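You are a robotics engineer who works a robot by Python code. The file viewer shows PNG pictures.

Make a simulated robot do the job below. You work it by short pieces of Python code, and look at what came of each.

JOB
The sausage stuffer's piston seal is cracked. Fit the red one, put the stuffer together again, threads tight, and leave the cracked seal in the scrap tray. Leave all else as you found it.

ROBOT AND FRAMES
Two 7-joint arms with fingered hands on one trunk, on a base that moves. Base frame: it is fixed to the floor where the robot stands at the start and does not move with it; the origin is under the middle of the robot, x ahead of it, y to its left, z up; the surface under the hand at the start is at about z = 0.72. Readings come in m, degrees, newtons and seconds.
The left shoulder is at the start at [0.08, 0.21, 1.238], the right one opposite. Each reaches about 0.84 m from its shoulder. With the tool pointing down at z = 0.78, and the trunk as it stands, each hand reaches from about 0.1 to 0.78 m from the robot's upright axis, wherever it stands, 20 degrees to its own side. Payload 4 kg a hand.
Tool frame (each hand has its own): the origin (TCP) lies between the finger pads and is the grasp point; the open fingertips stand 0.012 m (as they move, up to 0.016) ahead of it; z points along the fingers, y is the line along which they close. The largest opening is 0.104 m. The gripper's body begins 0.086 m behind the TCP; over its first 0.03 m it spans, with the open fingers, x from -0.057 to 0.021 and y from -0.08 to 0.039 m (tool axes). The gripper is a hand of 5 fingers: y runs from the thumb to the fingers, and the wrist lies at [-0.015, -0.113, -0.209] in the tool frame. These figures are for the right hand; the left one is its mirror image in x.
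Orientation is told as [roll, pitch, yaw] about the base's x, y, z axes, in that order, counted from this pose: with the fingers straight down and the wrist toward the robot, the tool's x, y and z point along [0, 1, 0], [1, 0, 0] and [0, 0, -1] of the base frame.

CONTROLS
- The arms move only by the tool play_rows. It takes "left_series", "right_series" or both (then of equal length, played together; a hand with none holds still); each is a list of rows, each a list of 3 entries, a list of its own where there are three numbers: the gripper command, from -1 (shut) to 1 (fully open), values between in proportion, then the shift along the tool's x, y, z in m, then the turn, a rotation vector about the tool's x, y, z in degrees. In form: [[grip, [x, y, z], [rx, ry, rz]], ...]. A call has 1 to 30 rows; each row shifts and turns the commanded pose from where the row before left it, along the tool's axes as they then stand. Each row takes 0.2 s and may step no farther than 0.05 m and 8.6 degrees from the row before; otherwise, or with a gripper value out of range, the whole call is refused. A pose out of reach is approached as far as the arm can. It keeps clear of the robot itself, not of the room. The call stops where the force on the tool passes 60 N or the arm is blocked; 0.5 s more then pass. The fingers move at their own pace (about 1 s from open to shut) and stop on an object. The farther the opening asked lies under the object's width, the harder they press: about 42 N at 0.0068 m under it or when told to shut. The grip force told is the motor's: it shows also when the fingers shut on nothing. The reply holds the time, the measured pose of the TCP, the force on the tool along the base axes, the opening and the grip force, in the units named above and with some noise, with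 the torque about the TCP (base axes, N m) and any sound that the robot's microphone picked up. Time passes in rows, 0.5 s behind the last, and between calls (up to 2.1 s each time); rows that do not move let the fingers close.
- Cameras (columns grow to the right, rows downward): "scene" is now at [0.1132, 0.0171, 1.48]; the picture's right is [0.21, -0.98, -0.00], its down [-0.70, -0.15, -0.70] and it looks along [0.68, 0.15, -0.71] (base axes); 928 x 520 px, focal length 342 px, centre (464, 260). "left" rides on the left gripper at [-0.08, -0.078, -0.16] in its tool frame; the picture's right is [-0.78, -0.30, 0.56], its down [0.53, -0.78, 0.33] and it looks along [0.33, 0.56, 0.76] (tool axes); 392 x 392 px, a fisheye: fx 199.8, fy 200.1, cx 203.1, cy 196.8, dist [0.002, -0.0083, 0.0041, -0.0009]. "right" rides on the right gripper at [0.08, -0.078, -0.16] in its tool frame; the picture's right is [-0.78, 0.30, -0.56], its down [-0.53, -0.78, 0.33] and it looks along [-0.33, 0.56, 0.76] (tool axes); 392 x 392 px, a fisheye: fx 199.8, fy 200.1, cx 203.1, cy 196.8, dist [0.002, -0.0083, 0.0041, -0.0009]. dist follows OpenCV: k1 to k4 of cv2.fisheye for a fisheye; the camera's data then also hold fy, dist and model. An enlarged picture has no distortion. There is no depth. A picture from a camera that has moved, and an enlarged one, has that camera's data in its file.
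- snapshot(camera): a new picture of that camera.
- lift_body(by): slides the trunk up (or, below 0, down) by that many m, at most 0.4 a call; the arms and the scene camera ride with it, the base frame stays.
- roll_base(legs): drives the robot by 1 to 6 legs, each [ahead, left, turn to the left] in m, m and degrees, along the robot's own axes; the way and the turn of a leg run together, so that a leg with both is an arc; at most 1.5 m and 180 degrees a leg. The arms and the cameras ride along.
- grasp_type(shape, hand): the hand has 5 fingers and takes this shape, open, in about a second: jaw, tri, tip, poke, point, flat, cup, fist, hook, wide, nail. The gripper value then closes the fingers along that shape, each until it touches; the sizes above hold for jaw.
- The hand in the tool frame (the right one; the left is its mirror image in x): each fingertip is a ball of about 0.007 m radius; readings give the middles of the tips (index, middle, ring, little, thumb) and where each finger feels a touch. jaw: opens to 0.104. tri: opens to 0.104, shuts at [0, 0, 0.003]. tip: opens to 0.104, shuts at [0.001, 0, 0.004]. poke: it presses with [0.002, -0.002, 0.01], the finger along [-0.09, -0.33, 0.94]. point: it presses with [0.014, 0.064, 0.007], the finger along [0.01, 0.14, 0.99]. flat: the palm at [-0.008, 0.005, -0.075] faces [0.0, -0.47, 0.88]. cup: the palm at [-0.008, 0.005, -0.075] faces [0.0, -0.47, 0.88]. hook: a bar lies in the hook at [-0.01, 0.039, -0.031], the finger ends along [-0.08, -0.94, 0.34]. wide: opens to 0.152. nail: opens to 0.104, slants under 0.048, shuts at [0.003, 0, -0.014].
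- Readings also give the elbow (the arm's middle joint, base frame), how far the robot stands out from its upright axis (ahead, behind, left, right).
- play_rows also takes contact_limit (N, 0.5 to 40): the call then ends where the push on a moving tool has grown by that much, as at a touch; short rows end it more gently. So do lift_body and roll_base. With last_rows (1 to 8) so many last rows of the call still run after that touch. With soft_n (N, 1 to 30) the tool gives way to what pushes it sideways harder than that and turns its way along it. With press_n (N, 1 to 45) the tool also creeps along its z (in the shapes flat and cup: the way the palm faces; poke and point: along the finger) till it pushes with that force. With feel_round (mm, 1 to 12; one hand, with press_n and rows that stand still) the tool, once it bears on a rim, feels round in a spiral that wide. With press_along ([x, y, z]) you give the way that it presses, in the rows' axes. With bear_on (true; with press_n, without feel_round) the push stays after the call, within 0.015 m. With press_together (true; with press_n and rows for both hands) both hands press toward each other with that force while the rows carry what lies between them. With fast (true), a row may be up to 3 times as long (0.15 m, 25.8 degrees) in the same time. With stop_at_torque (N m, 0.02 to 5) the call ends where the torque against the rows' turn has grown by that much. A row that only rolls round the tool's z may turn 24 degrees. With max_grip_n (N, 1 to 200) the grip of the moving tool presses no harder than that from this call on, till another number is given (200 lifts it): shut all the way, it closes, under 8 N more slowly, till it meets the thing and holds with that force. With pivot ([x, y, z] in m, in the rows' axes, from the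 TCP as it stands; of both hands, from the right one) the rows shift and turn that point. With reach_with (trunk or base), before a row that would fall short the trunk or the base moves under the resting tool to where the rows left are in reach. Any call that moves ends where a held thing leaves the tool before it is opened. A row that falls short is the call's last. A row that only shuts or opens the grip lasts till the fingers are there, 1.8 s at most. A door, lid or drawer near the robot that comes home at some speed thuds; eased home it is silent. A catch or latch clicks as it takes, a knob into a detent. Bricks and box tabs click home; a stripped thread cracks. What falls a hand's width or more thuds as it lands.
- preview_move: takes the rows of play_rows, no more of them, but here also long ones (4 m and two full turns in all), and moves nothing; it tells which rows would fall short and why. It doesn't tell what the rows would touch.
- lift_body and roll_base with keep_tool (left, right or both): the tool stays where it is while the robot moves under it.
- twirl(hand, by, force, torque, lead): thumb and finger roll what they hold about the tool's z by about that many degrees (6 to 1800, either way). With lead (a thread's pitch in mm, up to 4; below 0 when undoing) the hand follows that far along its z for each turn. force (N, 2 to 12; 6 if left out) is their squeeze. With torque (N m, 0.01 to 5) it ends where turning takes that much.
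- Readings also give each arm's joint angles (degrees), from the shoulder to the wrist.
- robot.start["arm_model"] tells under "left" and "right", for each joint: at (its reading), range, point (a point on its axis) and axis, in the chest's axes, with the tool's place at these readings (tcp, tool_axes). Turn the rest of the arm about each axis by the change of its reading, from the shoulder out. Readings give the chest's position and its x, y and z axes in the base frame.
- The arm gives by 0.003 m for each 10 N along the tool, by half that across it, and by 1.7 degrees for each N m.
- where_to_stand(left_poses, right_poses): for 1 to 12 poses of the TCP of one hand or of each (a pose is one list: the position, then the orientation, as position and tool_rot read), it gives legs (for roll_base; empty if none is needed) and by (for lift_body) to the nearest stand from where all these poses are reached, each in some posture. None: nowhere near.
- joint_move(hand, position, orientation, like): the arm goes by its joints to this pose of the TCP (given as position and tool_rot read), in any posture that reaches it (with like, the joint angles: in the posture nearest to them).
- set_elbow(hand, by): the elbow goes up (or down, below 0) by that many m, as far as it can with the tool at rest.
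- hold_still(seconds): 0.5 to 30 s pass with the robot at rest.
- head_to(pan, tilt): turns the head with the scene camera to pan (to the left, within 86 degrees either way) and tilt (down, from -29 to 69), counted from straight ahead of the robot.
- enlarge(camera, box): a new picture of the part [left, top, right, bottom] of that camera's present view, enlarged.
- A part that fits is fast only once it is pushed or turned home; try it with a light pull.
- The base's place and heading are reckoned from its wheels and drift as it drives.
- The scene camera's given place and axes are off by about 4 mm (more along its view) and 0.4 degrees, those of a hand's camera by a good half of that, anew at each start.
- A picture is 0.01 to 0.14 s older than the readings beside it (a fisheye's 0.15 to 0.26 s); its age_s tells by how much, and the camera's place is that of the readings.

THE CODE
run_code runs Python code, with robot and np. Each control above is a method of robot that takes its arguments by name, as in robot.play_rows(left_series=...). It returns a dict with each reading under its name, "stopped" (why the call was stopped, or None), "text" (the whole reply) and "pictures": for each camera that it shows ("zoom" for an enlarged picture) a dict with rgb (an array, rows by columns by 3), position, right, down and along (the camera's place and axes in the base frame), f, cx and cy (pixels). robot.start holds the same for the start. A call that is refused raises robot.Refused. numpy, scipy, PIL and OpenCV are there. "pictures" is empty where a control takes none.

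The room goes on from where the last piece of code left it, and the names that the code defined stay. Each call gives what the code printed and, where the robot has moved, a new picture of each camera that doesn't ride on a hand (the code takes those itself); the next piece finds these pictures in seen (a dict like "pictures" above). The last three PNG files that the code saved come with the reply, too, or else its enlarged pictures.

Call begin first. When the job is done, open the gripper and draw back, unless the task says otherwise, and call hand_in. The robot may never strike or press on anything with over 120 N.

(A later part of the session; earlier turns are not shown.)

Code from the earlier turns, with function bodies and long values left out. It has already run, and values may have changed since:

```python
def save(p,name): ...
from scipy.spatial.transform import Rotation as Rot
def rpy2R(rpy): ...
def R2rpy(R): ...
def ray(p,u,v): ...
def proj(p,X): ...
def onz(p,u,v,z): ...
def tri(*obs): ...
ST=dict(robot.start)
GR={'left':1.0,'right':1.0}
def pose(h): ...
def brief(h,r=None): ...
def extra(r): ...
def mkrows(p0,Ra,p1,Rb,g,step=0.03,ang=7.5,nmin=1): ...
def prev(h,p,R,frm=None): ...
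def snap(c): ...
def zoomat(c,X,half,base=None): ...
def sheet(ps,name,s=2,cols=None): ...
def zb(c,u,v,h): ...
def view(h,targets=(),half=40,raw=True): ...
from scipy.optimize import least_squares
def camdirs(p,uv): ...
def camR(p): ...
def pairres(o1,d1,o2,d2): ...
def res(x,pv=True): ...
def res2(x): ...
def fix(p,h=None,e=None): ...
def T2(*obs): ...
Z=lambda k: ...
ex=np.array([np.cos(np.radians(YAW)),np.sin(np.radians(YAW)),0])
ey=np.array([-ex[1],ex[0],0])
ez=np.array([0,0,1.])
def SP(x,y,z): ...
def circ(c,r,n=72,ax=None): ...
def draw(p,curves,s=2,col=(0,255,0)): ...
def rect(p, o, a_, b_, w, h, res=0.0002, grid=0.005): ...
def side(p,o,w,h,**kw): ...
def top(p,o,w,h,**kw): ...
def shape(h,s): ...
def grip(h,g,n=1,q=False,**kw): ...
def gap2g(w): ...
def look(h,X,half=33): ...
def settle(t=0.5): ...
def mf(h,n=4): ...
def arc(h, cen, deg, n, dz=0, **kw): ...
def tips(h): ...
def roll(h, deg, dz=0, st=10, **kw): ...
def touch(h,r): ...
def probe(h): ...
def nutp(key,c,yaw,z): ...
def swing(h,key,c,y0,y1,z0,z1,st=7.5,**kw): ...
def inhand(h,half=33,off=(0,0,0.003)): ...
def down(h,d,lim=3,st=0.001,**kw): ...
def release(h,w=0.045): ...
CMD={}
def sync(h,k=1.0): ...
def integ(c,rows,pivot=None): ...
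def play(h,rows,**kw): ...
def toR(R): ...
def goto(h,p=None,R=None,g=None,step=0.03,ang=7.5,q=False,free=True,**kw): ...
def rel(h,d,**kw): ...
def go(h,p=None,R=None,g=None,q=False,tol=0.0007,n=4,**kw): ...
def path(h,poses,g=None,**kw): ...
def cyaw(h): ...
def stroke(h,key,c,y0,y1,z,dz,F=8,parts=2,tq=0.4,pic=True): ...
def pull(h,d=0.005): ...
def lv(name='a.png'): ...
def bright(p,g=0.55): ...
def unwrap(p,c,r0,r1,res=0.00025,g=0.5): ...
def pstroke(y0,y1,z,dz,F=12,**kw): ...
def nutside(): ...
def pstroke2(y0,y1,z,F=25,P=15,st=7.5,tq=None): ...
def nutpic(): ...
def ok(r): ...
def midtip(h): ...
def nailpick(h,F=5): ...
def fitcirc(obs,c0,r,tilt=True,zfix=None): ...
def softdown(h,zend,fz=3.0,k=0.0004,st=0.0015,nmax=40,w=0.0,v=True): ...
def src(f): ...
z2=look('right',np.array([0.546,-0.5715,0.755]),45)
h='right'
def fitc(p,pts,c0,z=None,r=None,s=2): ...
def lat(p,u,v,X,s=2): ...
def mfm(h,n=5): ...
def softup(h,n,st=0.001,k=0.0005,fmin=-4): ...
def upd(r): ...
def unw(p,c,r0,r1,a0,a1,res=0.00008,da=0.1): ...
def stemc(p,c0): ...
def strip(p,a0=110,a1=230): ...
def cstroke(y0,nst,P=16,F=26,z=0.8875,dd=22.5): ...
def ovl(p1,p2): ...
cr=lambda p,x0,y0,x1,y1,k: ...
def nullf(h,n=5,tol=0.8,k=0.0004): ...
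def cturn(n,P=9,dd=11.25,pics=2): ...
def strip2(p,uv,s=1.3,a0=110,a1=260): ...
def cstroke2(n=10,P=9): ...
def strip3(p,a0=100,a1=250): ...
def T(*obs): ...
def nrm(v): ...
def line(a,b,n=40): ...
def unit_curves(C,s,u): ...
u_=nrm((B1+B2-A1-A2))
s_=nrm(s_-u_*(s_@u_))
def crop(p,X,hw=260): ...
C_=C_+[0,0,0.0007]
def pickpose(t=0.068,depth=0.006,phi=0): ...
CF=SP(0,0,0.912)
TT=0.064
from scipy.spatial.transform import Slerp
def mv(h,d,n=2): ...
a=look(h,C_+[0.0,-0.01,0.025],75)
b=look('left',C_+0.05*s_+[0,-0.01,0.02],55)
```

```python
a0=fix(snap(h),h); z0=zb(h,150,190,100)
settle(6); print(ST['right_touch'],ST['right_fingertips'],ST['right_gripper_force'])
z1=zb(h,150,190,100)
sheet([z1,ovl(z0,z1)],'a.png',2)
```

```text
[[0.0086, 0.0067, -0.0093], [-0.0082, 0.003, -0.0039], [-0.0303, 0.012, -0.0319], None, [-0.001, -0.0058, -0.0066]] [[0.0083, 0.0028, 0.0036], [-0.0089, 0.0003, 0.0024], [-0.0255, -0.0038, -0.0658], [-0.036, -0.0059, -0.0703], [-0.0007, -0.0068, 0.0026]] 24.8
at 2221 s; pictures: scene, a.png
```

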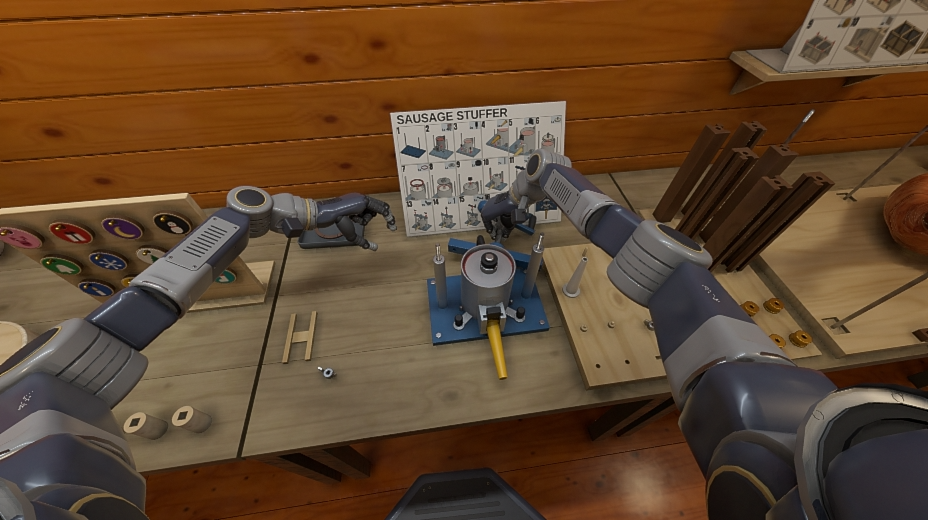

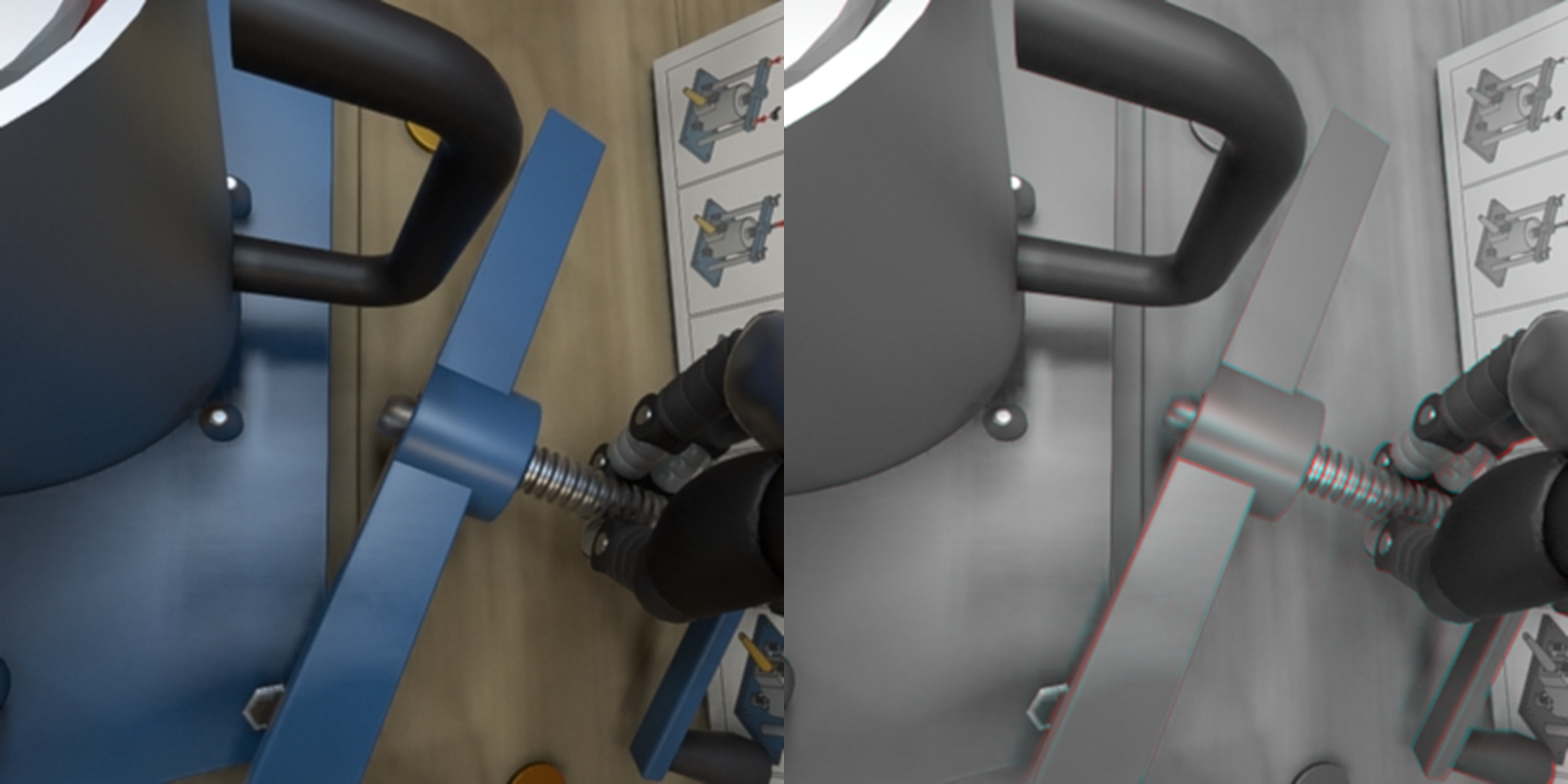

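```python
def upose(x):
    M=Rot.from_rotvec(x[3:]).as_matrix(); return x[:3],M      # columns F,L,S (left-handed use avoided below)
def Upt(U,q): return U[0]+U[1]@np.array([-q[0],q[1],q[2]])     # U[1] columns: back, left, up
def fitU(obs,U0,prior=1e-3):
    def mk(x): return (U0[0]+x[:3],Rot.from_rotvec(x[3:]).as_matrix()@U0[1])
    def rs(x):
        U=mk(x); out=[]
        for o in obs:
            p,(u,v)=o[0],o[1]; k=1 if p['rgb'].shape[1]>500 else 2; c,d=ray(p,u/k,v/k); d=d/np.linalg.norm(d)
            A=Upt(U,o[2])
            if len(o)==3: out+=list((A-c)-d*((A-c)@d))
            else:
                B=Upt(U,o[3]); n=nrm(np.cross(d,B-A)); e=(A-c)@n
                out.append(e if len(o)==4 else abs(e)-o[4])
        return np.r_[out,prior*x[:3],prior*0.1*x[3:]]
    s=least_squares(rs,np.zeros(6),x_scale=[1e-3]*3+[1e-2]*3)
    U=mk(s.x); print('C',np.round(U[0],4),'S',np.round(U[1][:,2],3),'L',np.round(U[1][:,1],3),'rms mm %.2f'%(1000*np.sqrt(np.mean(s.fun[:-6]**2))))
    return U
def Ucur(U):
    cur=[]
    for i in(-1,1):
        for j in(-1,1): cur.append(line(Upt(U,(0.0135*j,-0.111,0.01*i)),Upt(U,(0.0135*j,0.111,0.01*i)),45))
    S=U[1][:,2]
    for t,r in [(-0.01,0.02),(0.024,0.02),(0.094,0.018),(-0.017,0.005)]: cur.append(circ(U[0]+t*S,r,30,ax=S))
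    for k in(-1,1):
        for t in(-0.01,0.01): cur.append(circ(Upt(U,(0,k*0.095,t)),0.0047,14,ax=S))
    return cur
U0=(C_+[0.01,-0.018,0.02],np.column_stack([np.cross(-u_,s_),-u_,s_]))
F_,E_=0.0135,0.111
U1=fitU([(a,(665,50),(F_,E_,-0.01)),(a,(742,102),(F_,E_,0.01)),(a,(507,407),(F_,0.0148,-0.01)),(a,(608,450),(F_,0.0148,0.01)),(a,(443,543),(F_,-0.0148,-0.01)),(a,(549,583),(F_,-0.0148,0.01)),
 (a,(472,784),(F_,0,0.01),(F_,-0.1,0.01)),(b,(177,585),(F_,E_,0.01)),(b,(229,610),(F_,E_,-0.01)),(b,(239,680),(-F_,E_,-0.01)),(b,(273,614),(0,0.095,-0.01)),(b,(570,297),(F_,0,0.01),(F_,-0.1,0.01))],U0)
p,R=pose(h); INH=(R.T@(U1[0]-p),R.T@U1[1]); print(np.round(INH[0],4),'\n',np.round(INH[1],3))
sheet([draw(a,Ucur(U1)),draw(b,Ucur(U1))],'a.png',1)
```

```text
C [ 0.7602 -0.174   0.7622] S [ 0.973 -0.23   0.005] L [0.23  0.972 0.042] rms mm 0.57
[ 0.062  -0.0077 -0.0065] 
 [[ 0.054  0.166 -0.985]
 [ 0.215  0.961  0.174]
 [ 0.975 -0.221  0.016]]
at 2221 s; pictures: a.png
```

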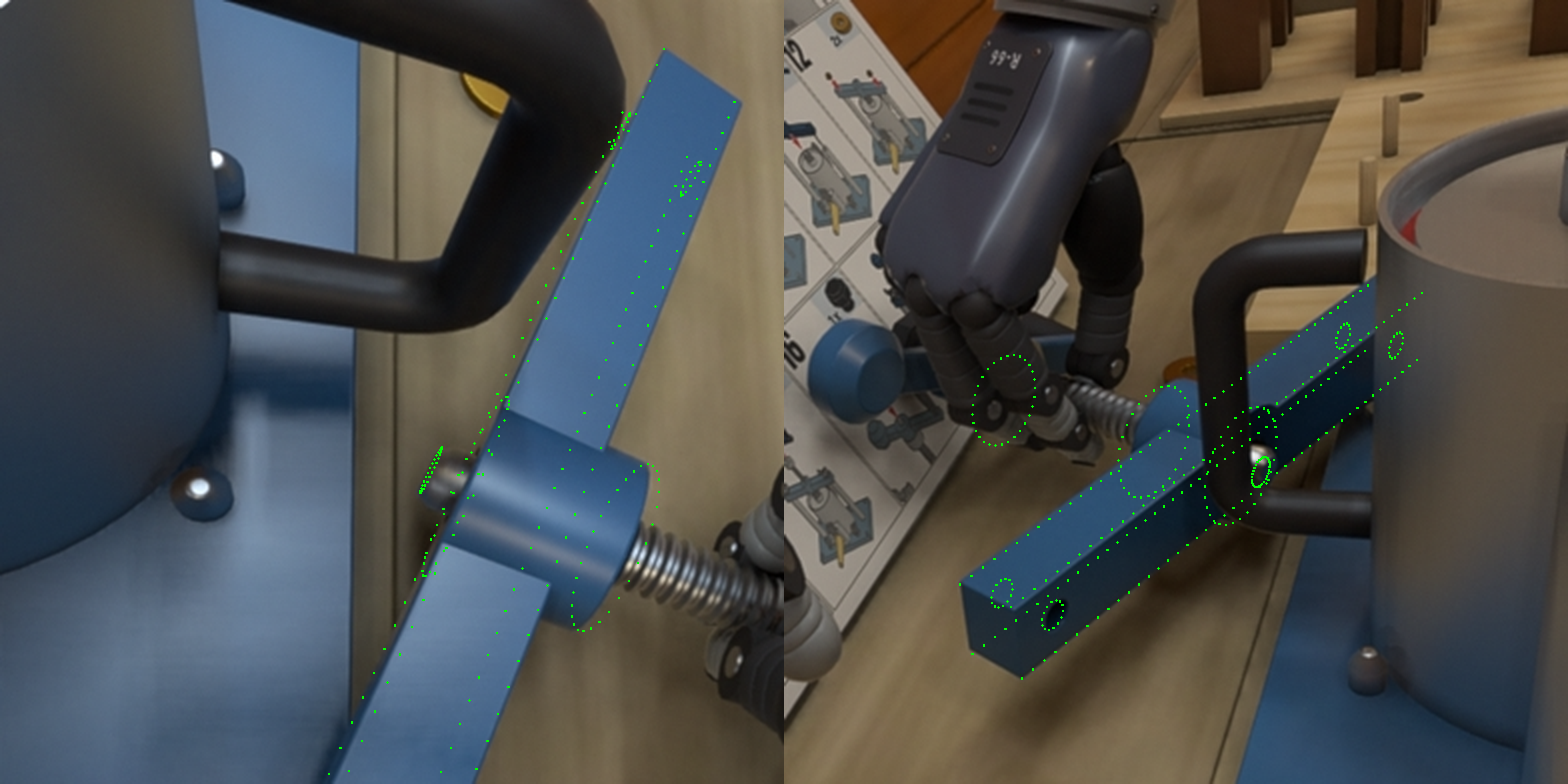

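```python
RS=np.column_stack([ex,ey,ez])
def handfor(C,RU=None):
    RU=RS if RU is None else RU
    R=RU@INH[1].T; return np.array(C)-R@INH[0],R
sync(h,0.5); p=CMD[h][0]
r=goto(h,p+[0.008,-0.004,0.04],step=0.005,contact_limit=3.5); ok(r)
r=goto(h,p+[0.016,-0.004,0.125],step=0.005,contact_limit=3.5); ok(r)
ok(goto(h,[0.80,-0.19,1.0],step=0.012)); print(mf(h,2),ST['right_touch'])
pu,Ru=handfor(CF+[0,0,0.085]); print(np.round(pu,4),np.round(Ru,2)); print(prev(h,pu+[0.03,0,0],Ru)['text'])
z1=zb(h,150,190,100); save(draw(z1,[]),'a.png')
```

```text
right t 2223.4 p [0.8287, -0.1977, 0.7976] rot [-3.0, 10.0, 66.5] F [-0.6, 0.9, -8.2] M [-0.05, -0.16, -0.01] gap 0.0003 gf 24.8 stop: None
right t 2227.5 p [0.8367, -0.1955, 0.882] rot [-3.0, 10.0, 66.6] F [-0.2, -1.2, -7.8] M [-0.07, -0.18, -0.01] gap 0.0003 gf 25.4 stop: None
right t 2230.3 p [0.7998, -0.1916, 1.0015] rot [-3.0, 9.9, 66.5] F [0.1, 1.2, -8.4] M [-0.03, -0.11, -0.02] gap 0.0004 gf 24.7 stop: None
[ 0.04  0.22 -8.41] [[0.0088, 0.0046, -0.0079], None, [-0.0302, 0.0133, -0.0321], None, [-0.0009, -0.0059, -0.0062]]
[ 0.6555 -0.1556  1.0595] [[ 0.03  0.06  1.  ]
 [ 0.17  0.98 -0.07]
 [-0.98  0.17  0.02]]
every row is in reach
right fingertips at the last pose, as now bent (base frame): [[0.689, -0.151, 1.05], [0.687, -0.156, 1.067], [0.62, -0.158, 1.08], [0.614, -0.161, 1.092], [0.686, -0.161, 1.057]]
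at 2231 s; pictures: scene, a.png
```

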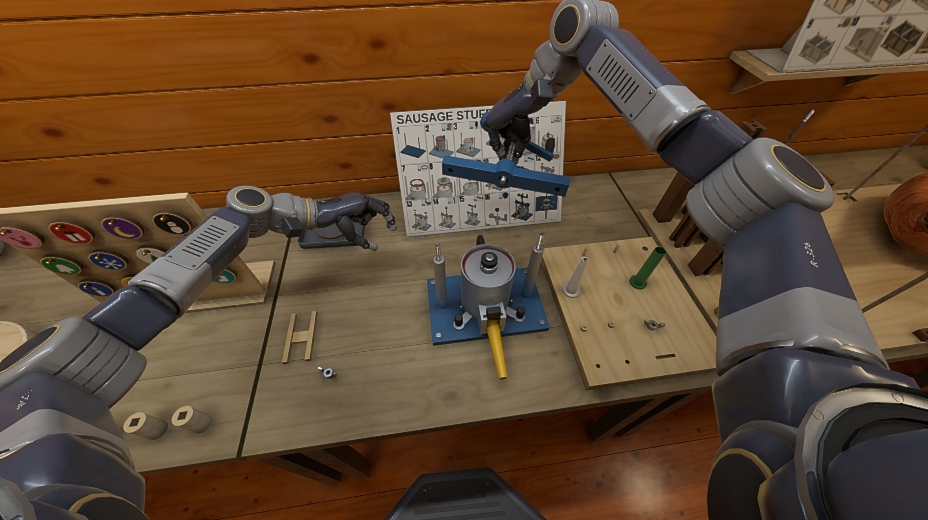

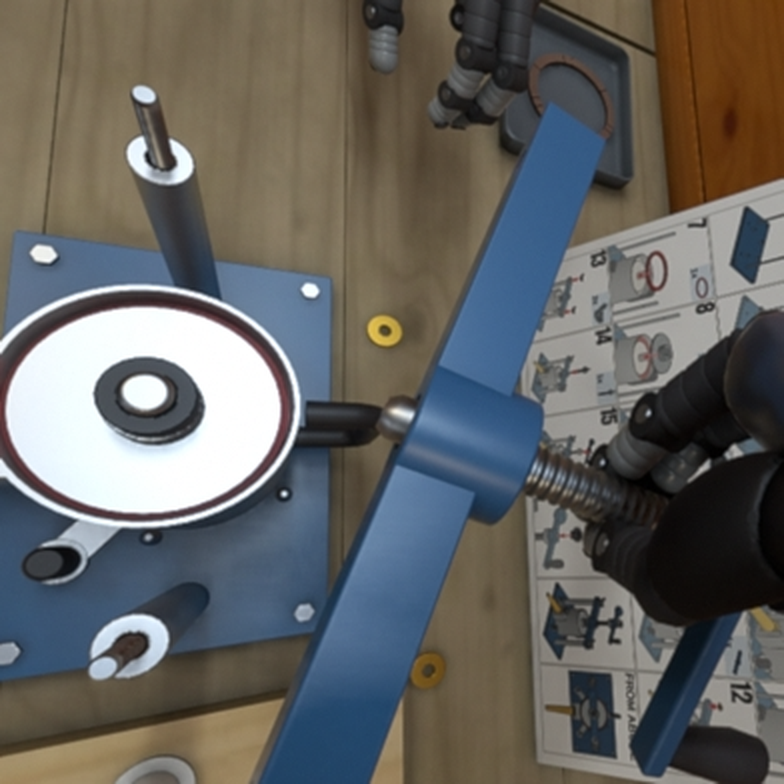

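```python
p0,R0=CMD[h]; p1=pu+[0.02,0,-0.005]
sl=Slerp([0,1],Rot.from_matrix([R0,Ru]))
zs=[]
for t in (0.3,0.55,0.8,1.0):
    ok(goto(h,p0+(p1-p0)*t,sl(t).as_matrix(),ang=3.5,step=0.01,q=True)); print(ST['time_s'],ST['right_wrist_force'],ST['right_moment'],ST['right_touch'])
    if abs(ST['right_wrist_force'][2]+8.8)>2.5: break
z1=zb(h,150,190,110); b=look('left',pose(h)[0]-[0,0,0.05],70)
sheet([z1,b],'a.png',2); print(ST['right_elbow'],ST['right_joint angles'])
```

```text
2232.9 [0.8, -1.0, -8.5] [-0.04, -0.15, 0.0] [[0.0082, 0.0038, -0.0081], None, [-0.0297, 0.0118, -0.0326], None, [0.0002, -0.0056, -0.0072]]
2235.6 [0.4, 0.3, -9.3] [-0.04, -0.13, -0.02] [[0.0081, 0.0036, -0.0088], None, [-0.03, 0.0106, -0.0326], None, [0.0004, -0.0065, -0.0066]]
2237.7 [0.2, -0.7, -7.6] [-0.08, -0.13, 0.03] [[0.0085, 0.0029, -0.0072], None, [-0.0304, 0.0103, -0.034], None, [-0.0007, -0.0076, -0.008]]
2239.5 [-0.5, 0.0, -9.0] [-0.12, -0.1, 0.01] [[0.0096, 0.0042, -0.0119], None, [-0.0294, 0.0113, -0.0342], None, [-0.0001, -0.008, -0.0088]]
[0.4199, -0.4542, 0.9734] [38.0, 49.7, -106.4, 107.7, -69.8, -76.7, 42.4]
at 2239 s; pictures: scene, a.png
```

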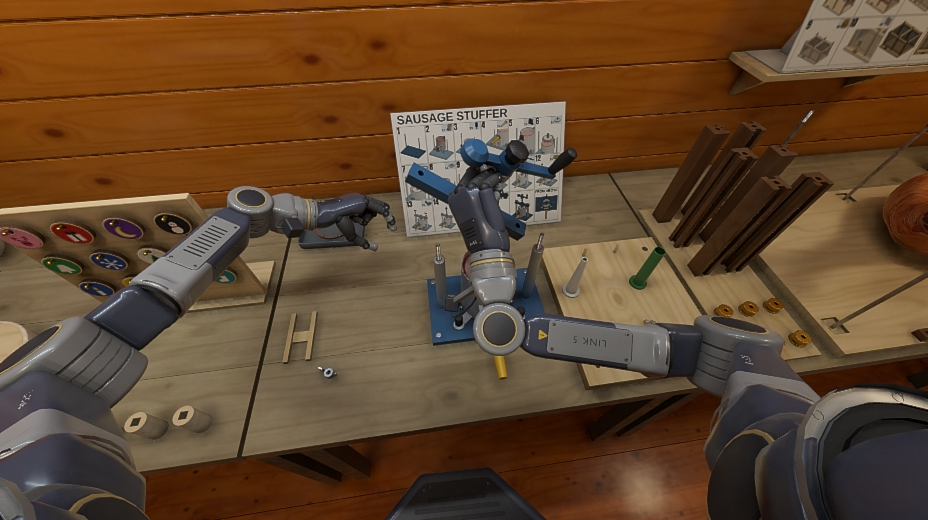

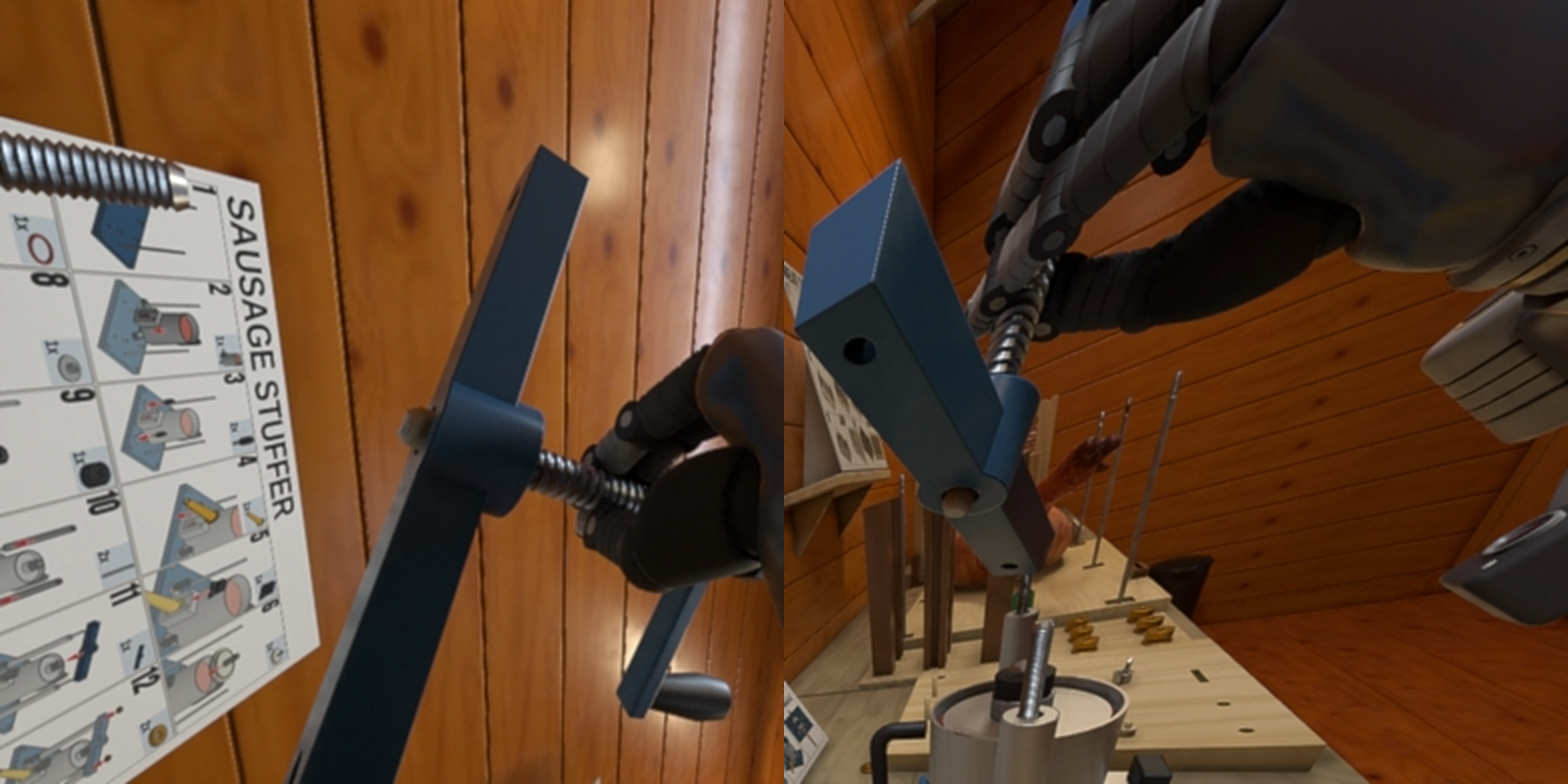

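```python
p,R=pose(h); print(p,ST['right_tool_rot'],'\n',np.round(R,3),'\n',np.round(CMD[h][1],3),CMD[h][0])
z1=fix(z1,h); print(z1['position'],b['position'])
U2=fitU([(z1,(542,146),(F_,E_,-0.01)),(z1,(589,178),(F_,E_,0.01)),(z1,(457,381),(F_,0.0148,-0.01)),(z1,(517,405),(F_,0.0148,0.01)),(z1,(423,470),(F_,-0.0148,-0.01)),(z1,(487,493),(F_,-0.0148,0.01)),
 (z1,(398,784),(F_,0,0.01),(F_,-0.1,0.01)),(b,(115,159),(F_,E_,0.01)),(b,(90,280),(F_,E_,-0.01)),(b,(12,328),(-F_,E_,-0.01)),(b,(77,351),(0,0.095,-0.01)),(b,(226,566),(0,-0.095,-0.01))],(p+R@INH[0],R@INH[1]))
print(np.round(R.T@(U2[0]-p),4),'\n',np.round(R.T@U2[1],3))
rods=[line(SP(0,k*0.095,0.90),SP(0,k*0.095,0.938),10) for k in(-1,1)]
sheet([draw(z1,Ucur(U2)+rods),draw(b,Ucur(U2)+rods)],'a.png',1)
```

```text
[ 0.6789 -0.145   1.0561] [-92.6, -42.6, 69.1] 
 [[-0.083  0.519  0.851]
 [-0.412  0.759 -0.504]
 [-0.907 -0.393  0.151]] 
 [[ 0.028  0.187  0.982]
 [ 0.019  0.982 -0.188]
 [-0.999  0.024  0.023]] [ 0.6764 -0.1529  1.0549]
[ 0.5303 -0.0919  0.9403] [0.6203 0.1576 0.9951]
C [ 0.6787 -0.1113  0.9991] S [-0.109 -0.469  0.877] L [0.124 0.868 0.48 ] rms mm 0.95
[ 0.0378  0.0478 -0.0257] 
 [[-0.049 -0.804 -0.593]
 [ 0.375  0.535 -0.757]
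 [ 0.926 -0.259  0.276]]
at 2239 s; pictures: a.png
```

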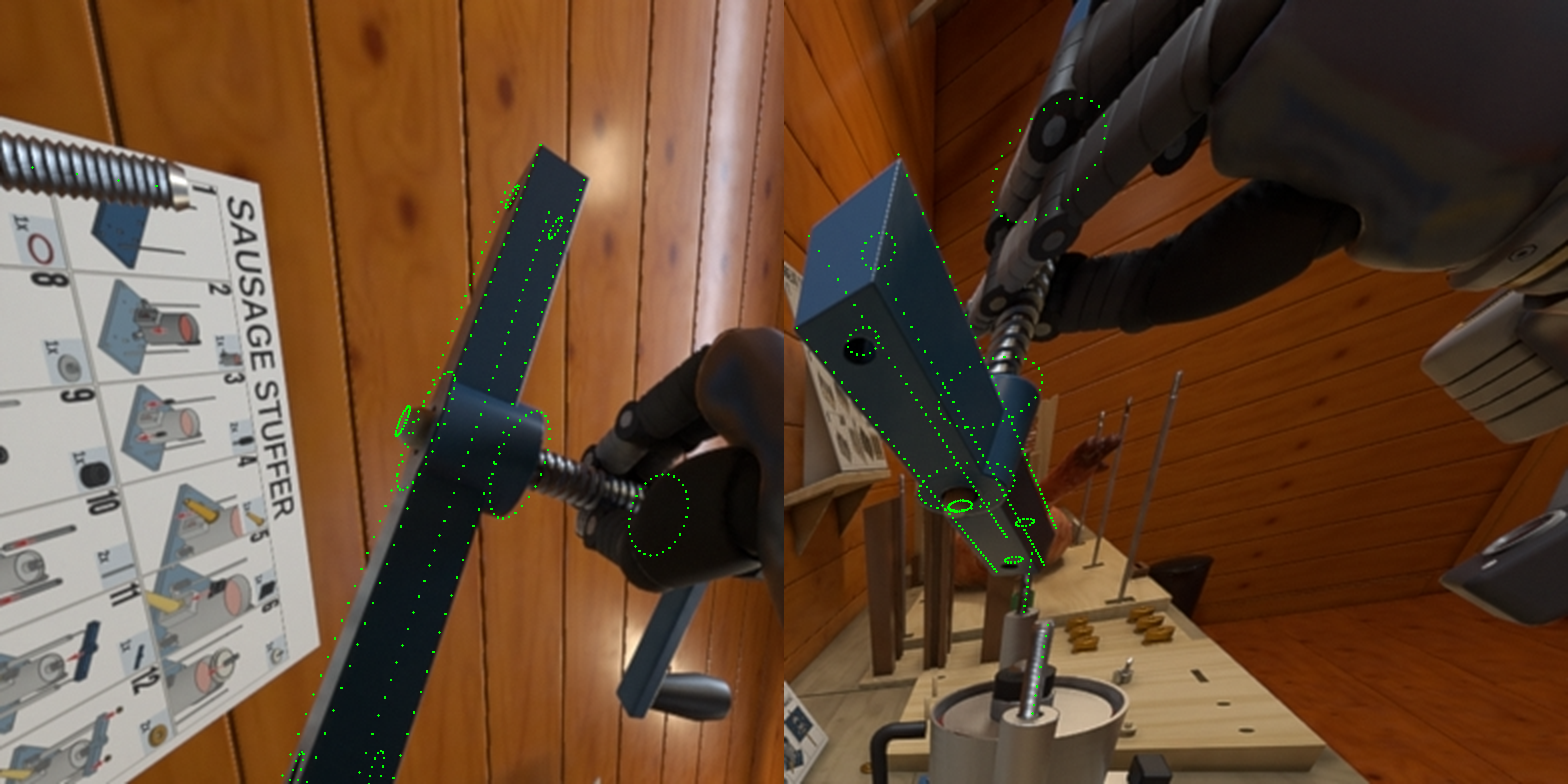

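```python
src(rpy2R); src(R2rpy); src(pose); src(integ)
raw=snap(h)
Ct=np.array([[-0.78,0.30,-0.56],[-0.53,-0.78,0.33],[-0.33,0.56,0.76]]).T
U_,_,Vt=np.linalg.svd(Ct); Ct=U_@Vt
Cb=np.array([raw['right'],raw['down'],raw['along']]).T
Rtrue=Cb@Ct.T; print(np.round(Rtrue,3), np.round(np.array(raw['position'])-Rtrue@[0.08,-0.078,-0.16],4))
R00=np.array([[0,1,0],[1,0,0],[0,0,-1.]])
for seq in('xyz','XYZ'):
    print(seq,np.round(Rot.from_matrix(Rtrue@R00.T).as_euler(seq,degrees=True),1))
print(ST['right_tool_rot'])
```

```text
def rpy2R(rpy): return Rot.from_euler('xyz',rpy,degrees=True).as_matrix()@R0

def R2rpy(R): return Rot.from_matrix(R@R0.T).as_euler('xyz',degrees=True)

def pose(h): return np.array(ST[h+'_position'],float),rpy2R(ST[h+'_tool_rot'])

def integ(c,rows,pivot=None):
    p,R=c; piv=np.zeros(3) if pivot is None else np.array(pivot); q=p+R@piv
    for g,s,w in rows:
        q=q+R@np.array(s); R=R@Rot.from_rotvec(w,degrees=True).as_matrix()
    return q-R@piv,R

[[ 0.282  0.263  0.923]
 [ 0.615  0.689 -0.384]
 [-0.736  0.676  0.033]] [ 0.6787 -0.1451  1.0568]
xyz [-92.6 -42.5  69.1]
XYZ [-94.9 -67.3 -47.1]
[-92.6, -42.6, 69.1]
at 2239 s; pictures: none, as the robot has not moved
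```

```python
R0=R00.copy()
def rpy2R(rpy,_R=R00.copy()): return Rot.from_euler('xyz',rpy,degrees=True).as_matrix()@_R
def R2rpy(R,_R=R00.copy()): return Rot.from_matrix(R@_R.T).as_euler('xyz',degrees=True)
sync(h); p,R=pose(h); print(np.round(R,3))
INH=(R.T@(U2[0]-p),R.T@U2[1]); print(np.round(INH[0],4),'\n',np.round(INH[1],3))
pu,Ru=handfor(CF+[0,0,0.075]); print(np.round(pu,4),np.round(Ru,2)); t=prev(h,pu,Ru)['text']; print(t)
assert 'every row is in reach' in t
ok(goto(h,pu,Ru,ang=3.5,step=0.005)); print(ST['right_touch'],ST['right_elbow'],ST['right_joint angles'])
z1=fix(zb(h,135,205,120),h); b=look('left',CF+[0,0,0.055],60)
p,R=pose(h); Up=(p+R@INH[0],R@INH[1])
sheet([draw(z1,Ucur(Up)+rods),draw(b,Ucur(Up)+rods)],'a.png',1)
```

```text
[[ 0.284  0.263  0.922]
 [ 0.616  0.688 -0.385]
 [-0.735  0.677  0.033]]
[ 0.0626 -0.0155 -0.015 ] 
 [[ 0.154  0.217 -0.964]
 [ 0.173  0.955  0.242]
 [ 0.973 -0.204  0.109]]
[ 0.6581 -0.1526  1.0527] [[ 0.12  0.02  0.99]
 [ 0.24  0.97 -0.05]
 [-0.96  0.24  0.11]]
every row is in reach
right fingertips at the last pose, as now bent (base frame): [[0.661, -0.152, 1.044], [0.658, -0.157, 1.06], [0.591, -0.161, 1.068], [0.584, -0.166, 1.078], [0.66, -0.162, 1.051]]
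right t 2242.0 p [0.6588, -0.1541, 1.0528] rot [-96.2, -14.4, 89.0] F [-0.1, -0.1, -8.7] M [-0.02, -0.18, 0.0] gap 0.0 gf 24.9 stop: None
[[0.0075, 0.0051, -0.018], [-0.0158, 0.0165, -0.0103], [-0.0289, 0.007, -0.037], None, [0.0015, -0.0104, -0.0179]] [0.4027, -0.55, 1.0881] [56.5, 73.3, -119.5, 120.8, -61.1, -52.6, 39.3]
at 2242 s; pictures: scene, a.png
```

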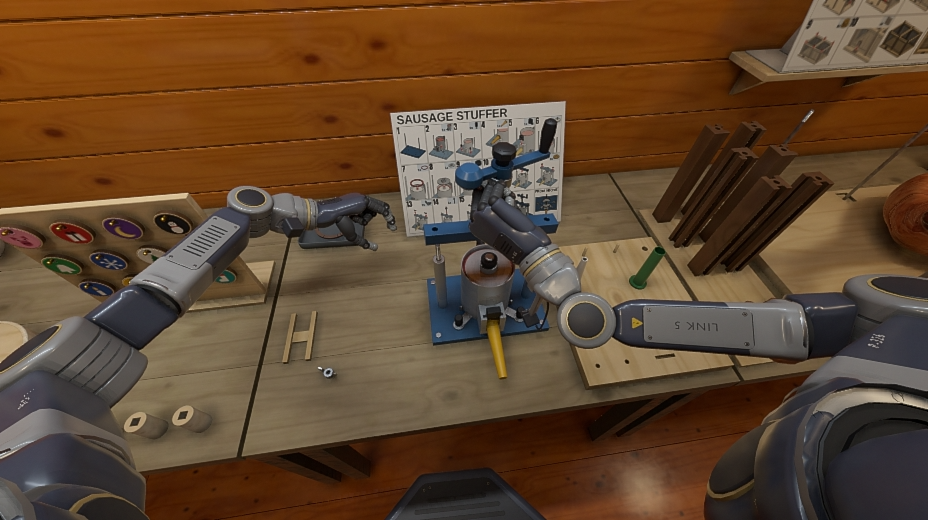

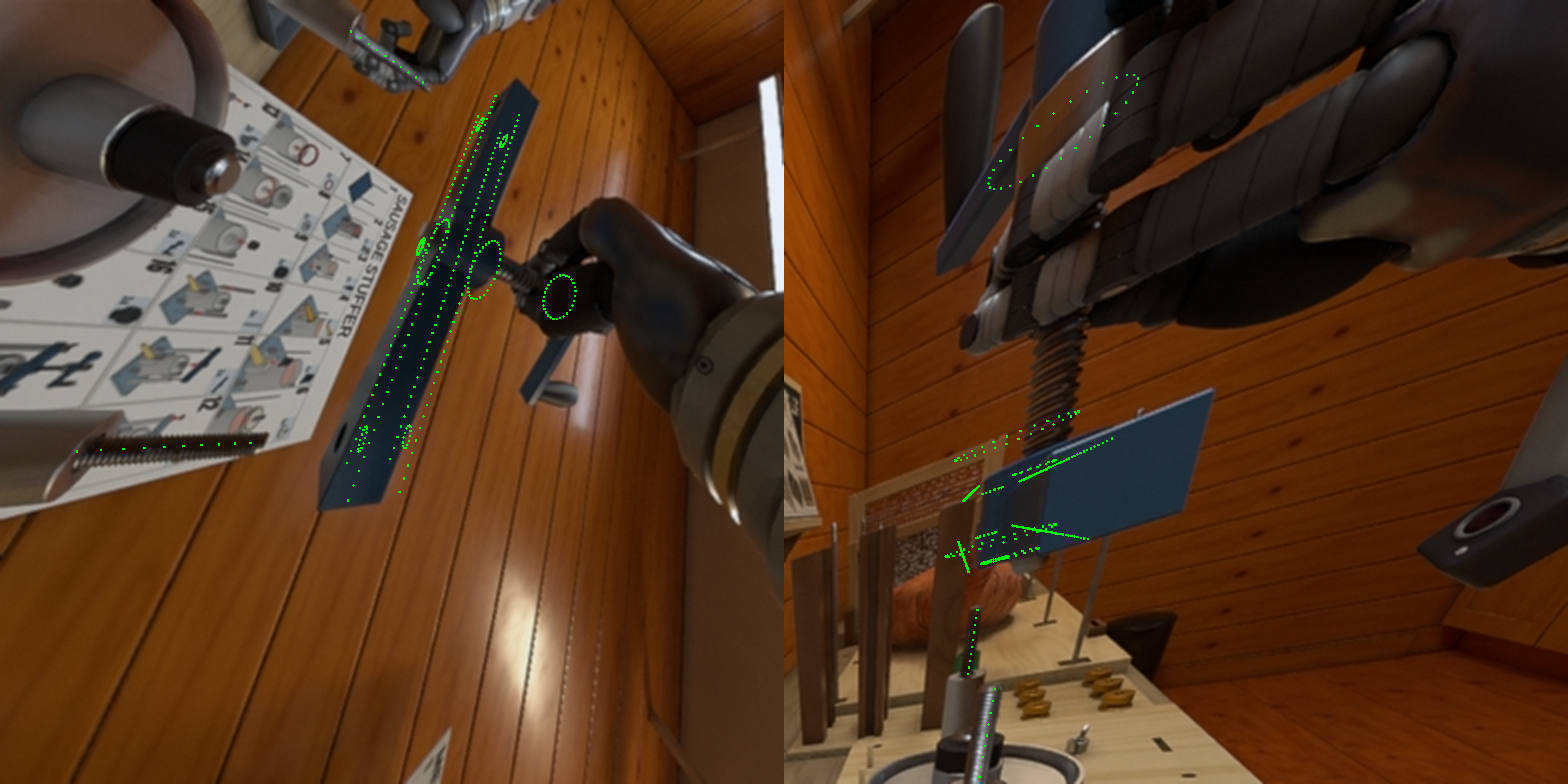

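```python
sc=fix(snap('scene'),'scene'); c=fix(zoomat('scene',CF+[0,0,0.05],43,sc),'scene')
U3=fitU([(z1,(516,78),(F_,E_,-0.01)),(z1,(540,101),(F_,E_,0.01)),(z1,(381,503),(F_,-E_,0.01)),(z1,(317,510),(-F_,-E_,-0.01)),(z1,(342,438),(0,-0.095,-0.01)),
 (b,(430,388),(F_,E_,0.01)),(b,(400,512),(F_,E_,-0.01)),(b,(200,478),(-F_,E_,0.01))],Up)
print(RS.T@(U3[0]-CF),np.round(Rot.from_matrix(RS.T@U3[1]).as_rotvec(degrees=True),1))
sheet([draw(z1,Ucur(U3)+rods),draw(b,Ucur(U3)+rods)],'a.png',1); save(draw(c,Ucur(U3)+rods,s=1),'b.png')
```

```text
C [ 0.6233 -0.1431  0.9807] S [ 0.099 -0.091  0.991] L [-0.018  0.996  0.093] rms mm 3.13
[-0.0251  0.0129  0.0687] [ 5.7  5.2 -7.7]
at 2242 s; pictures: a.png, b.png
```

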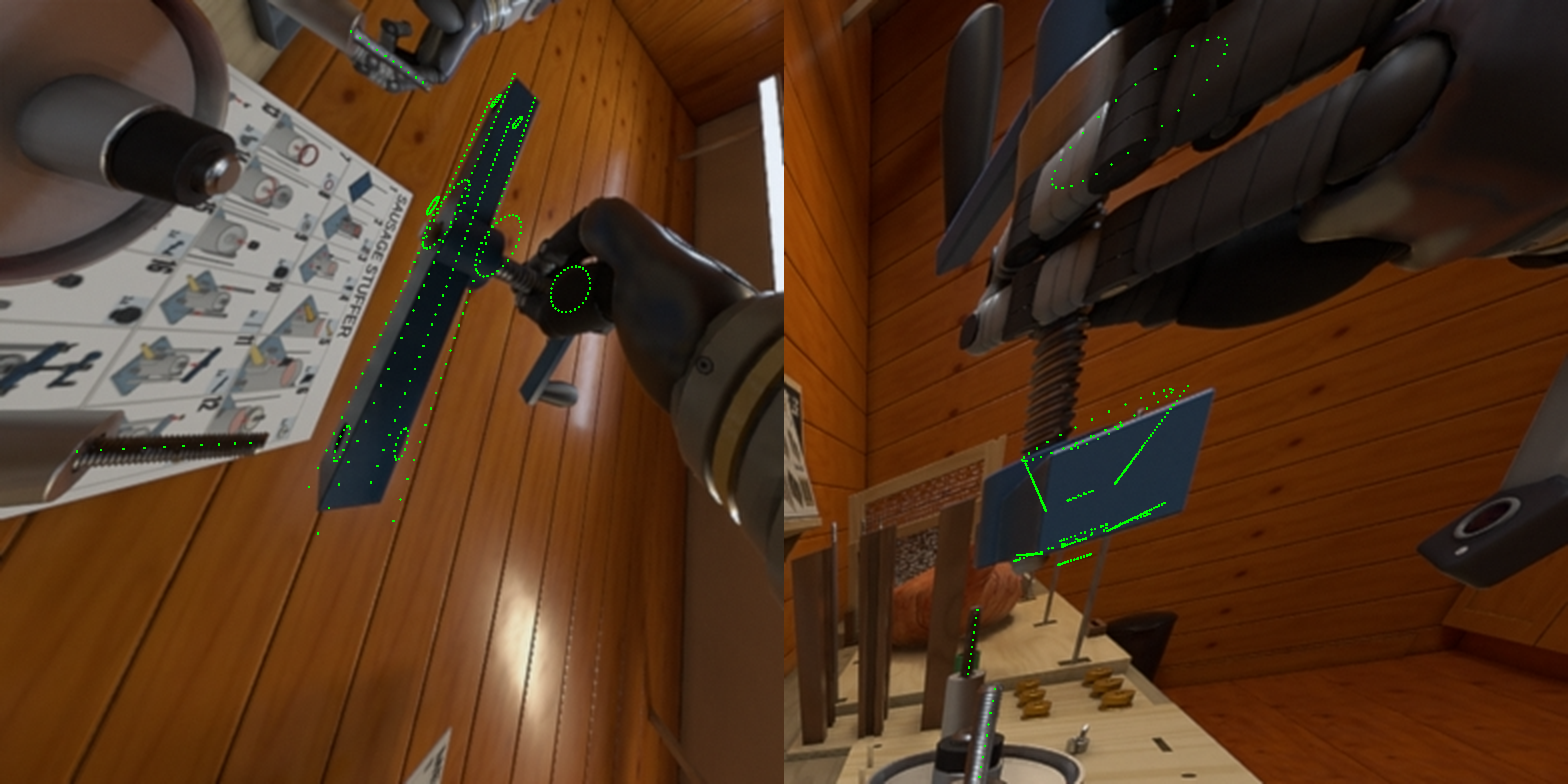

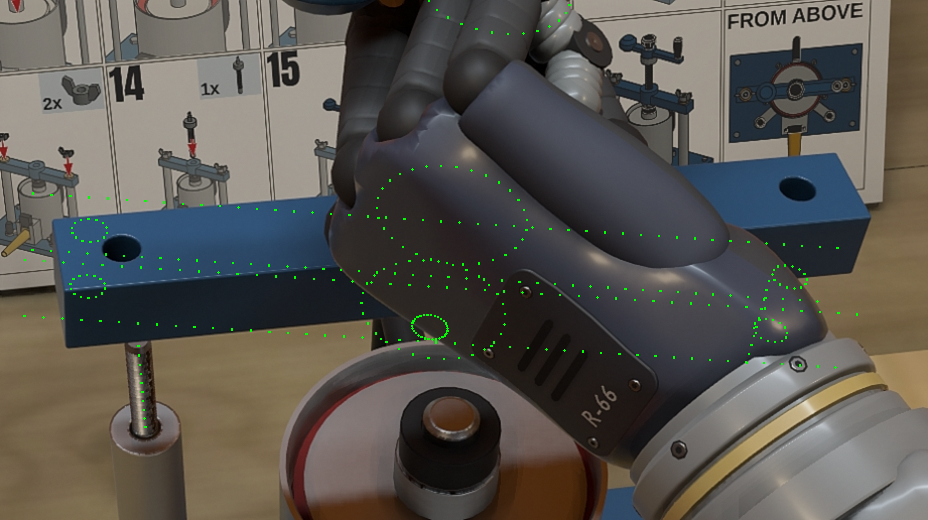

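```python
U3=fitU([(z1,(516,78),(F_,E_,-0.01)),(z1,(540,101),(F_,E_,0.01)),(z1,(381,503),(F_,-E_,0.01)),(z1,(342,438),(0,-0.095,-0.01)),
 (b,(430,388),(F_,E_,0.01)),(b,(400,512),(F_,E_,-0.01)),
 (c,(53,220),(-F_,E_,0.01)),(c,(63,288),(F_,E_,0.01)),(c,(67,347),(F_,E_,-0.01)),(c,(122,248),(0,0.095,0.01)),(c,(837,152),(-F_,-E_,0.01)),(c,(871,209),(F_,-E_,0.01)),(c,(852,272),(F_,-E_,-0.01)),(c,(797,188),(0,-0.095,0.01))],Up)
print(RS.T@(U3[0]-CF),np.round(Rot.from_matrix(RS.T@U3[1]).as_rotvec(degrees=True),1))
sheet([draw(z1,Ucur(U3)+rods),draw(b,Ucur(U3)+rods)],'a.png',1); save(draw(c,Ucur(U3)+rods,s=1),'b.png')
```

```text
C [ 0.6361 -0.1507  0.9822] S [ 0.1   -0.042  0.994] L [-0.195  0.979  0.061] rms mm 0.78
[-0.0137  0.0035  0.0702] [3.4 5.2 2.4]
at 2242 s; pictures: a.png, b.png
```

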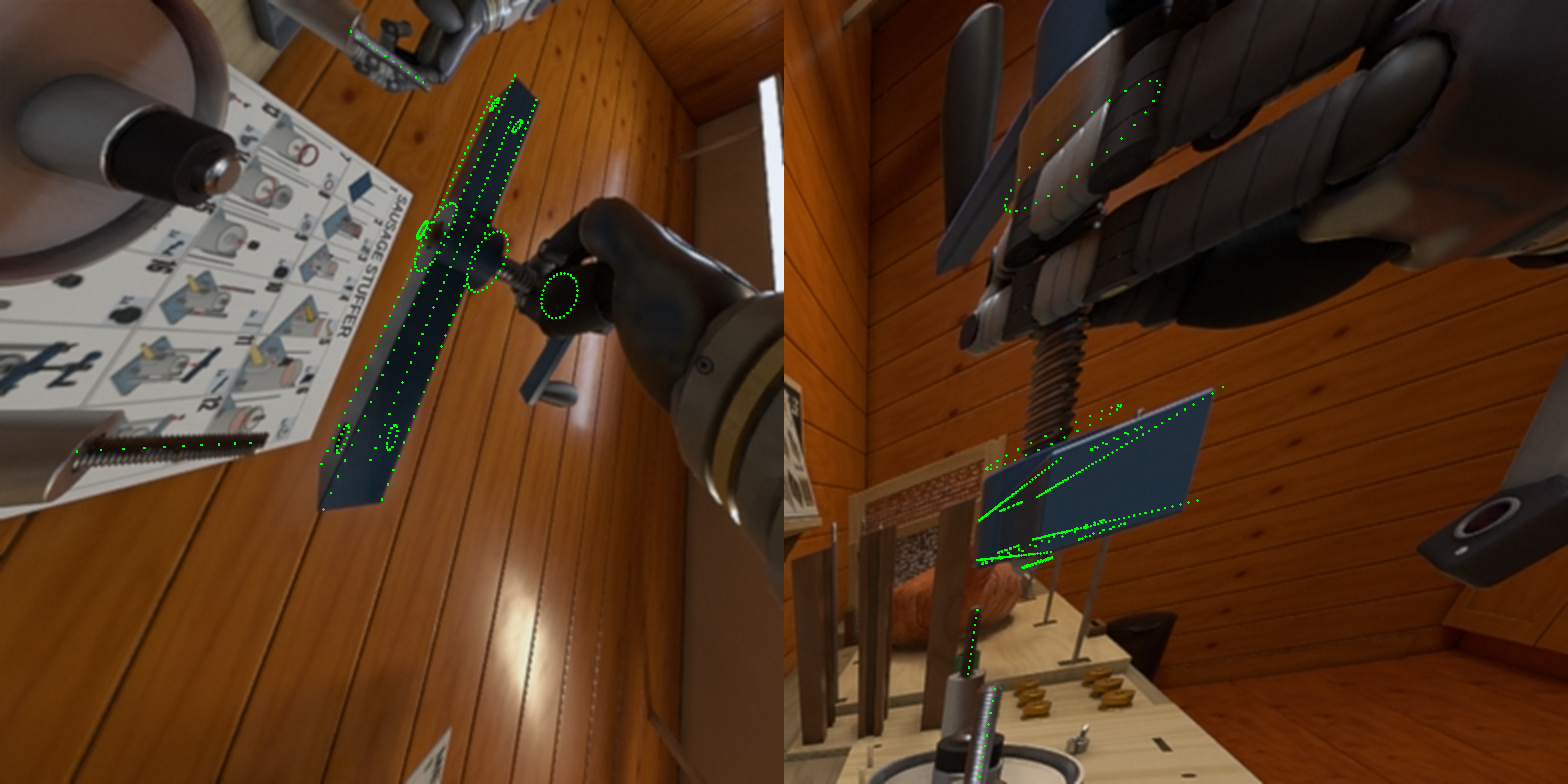

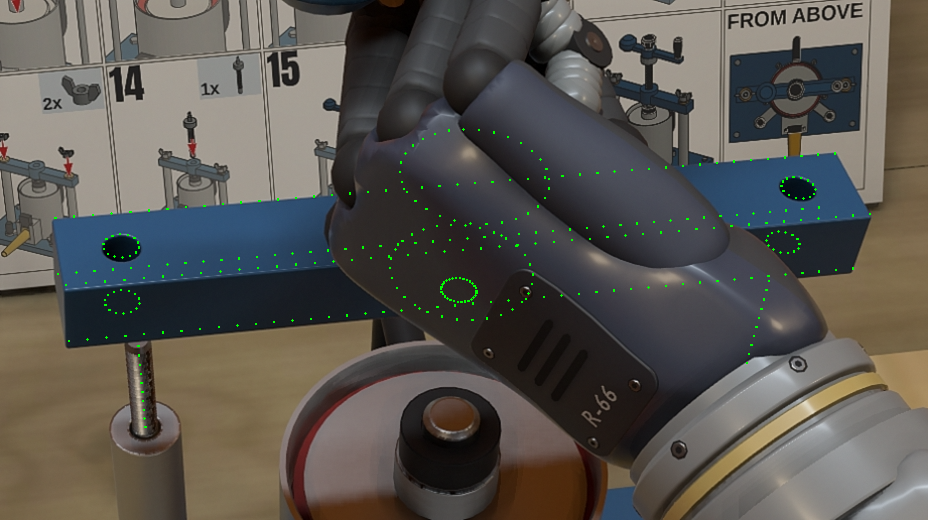

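```python
p,R=pose(h); INH=(R.T@(U3[0]-p),R.T@U3[1])
pu,Ru=handfor(CF+[0,0,0.054]); sync(h)
ok(goto(h,pu,Ru,ang=2,step=0.005,contact_limit=4)); print(ST['right_touch'])
pl,Rl=pose('left'); camT=np.array([-0.08,-0.078,-0.16])
Rl2=Rot.from_rotvec(np.radians(14)*np.array([0,0,-1.])).as_matrix()@Rl
Rl2=Rot.from_rotvec(np.radians(15)*nrm([-0.8,-0.6,0])).as_matrix()@Rl2
pl2=np.array([0.595,0.165,0.905])-Rl2@camT; print(np.round(pl2,3),np.round(pl2+Rl2@[0.015,-0.113,-0.209],3))
sync('left'); ok(goto('left',pl2,Rl2,q=True))
def views():
    global z1,z2,b,c,Up
    p,R=pose(h); Up=(p+R@INH[0],R@INH[1])
    base=fix(snap(h),h); z1=fix(zoomat(h,SP(0,0.085,0.945),33,base),h); z2=fix(zoomat(h,SP(0,-0.09,0.945),45,base),h)
    b=look('left',SP(0,0.07,0.945),42)
    sc=fix(snap('scene'),'scene'); c=fix(zoomat('scene',SP(0,0,0.95),43,sc),'scene')
    sheet([bright(z1,0.6),bright(z2,0.6)],'a.png'); save(draw(bright(b,0.7),[]),'b.png'); save(c,'c.png')
views(); print(ST['right_touch'],ST['right_wrist_force'])
```

```text
right t 2243.6 p [0.665, -0.1545, 1.0376] rot [-101.8, -12.0, 87.8] F [-0.5, -0.8, -7.8] M [-0.05, -0.17, -0.03] gap 0.0 gf 24.6 stop: None
[[0.0083, 0.0051, -0.0179], [-0.0158, 0.0161, -0.0096], None, None, [0.0024, -0.0101, -0.0176]]
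[0.698 0.03  0.809] [0.664 0.252 0.887]
[[0.0082, 0.0051, -0.0184], [-0.015, 0.0144, -0.0093], [-0.029, 0.0035, -0.0402], None, [0.0021, -0.01, -0.0178]] [-0.8, -1.0, -9.1]
at 2245 s; pictures: scene, a.png, b.png, c.png
```

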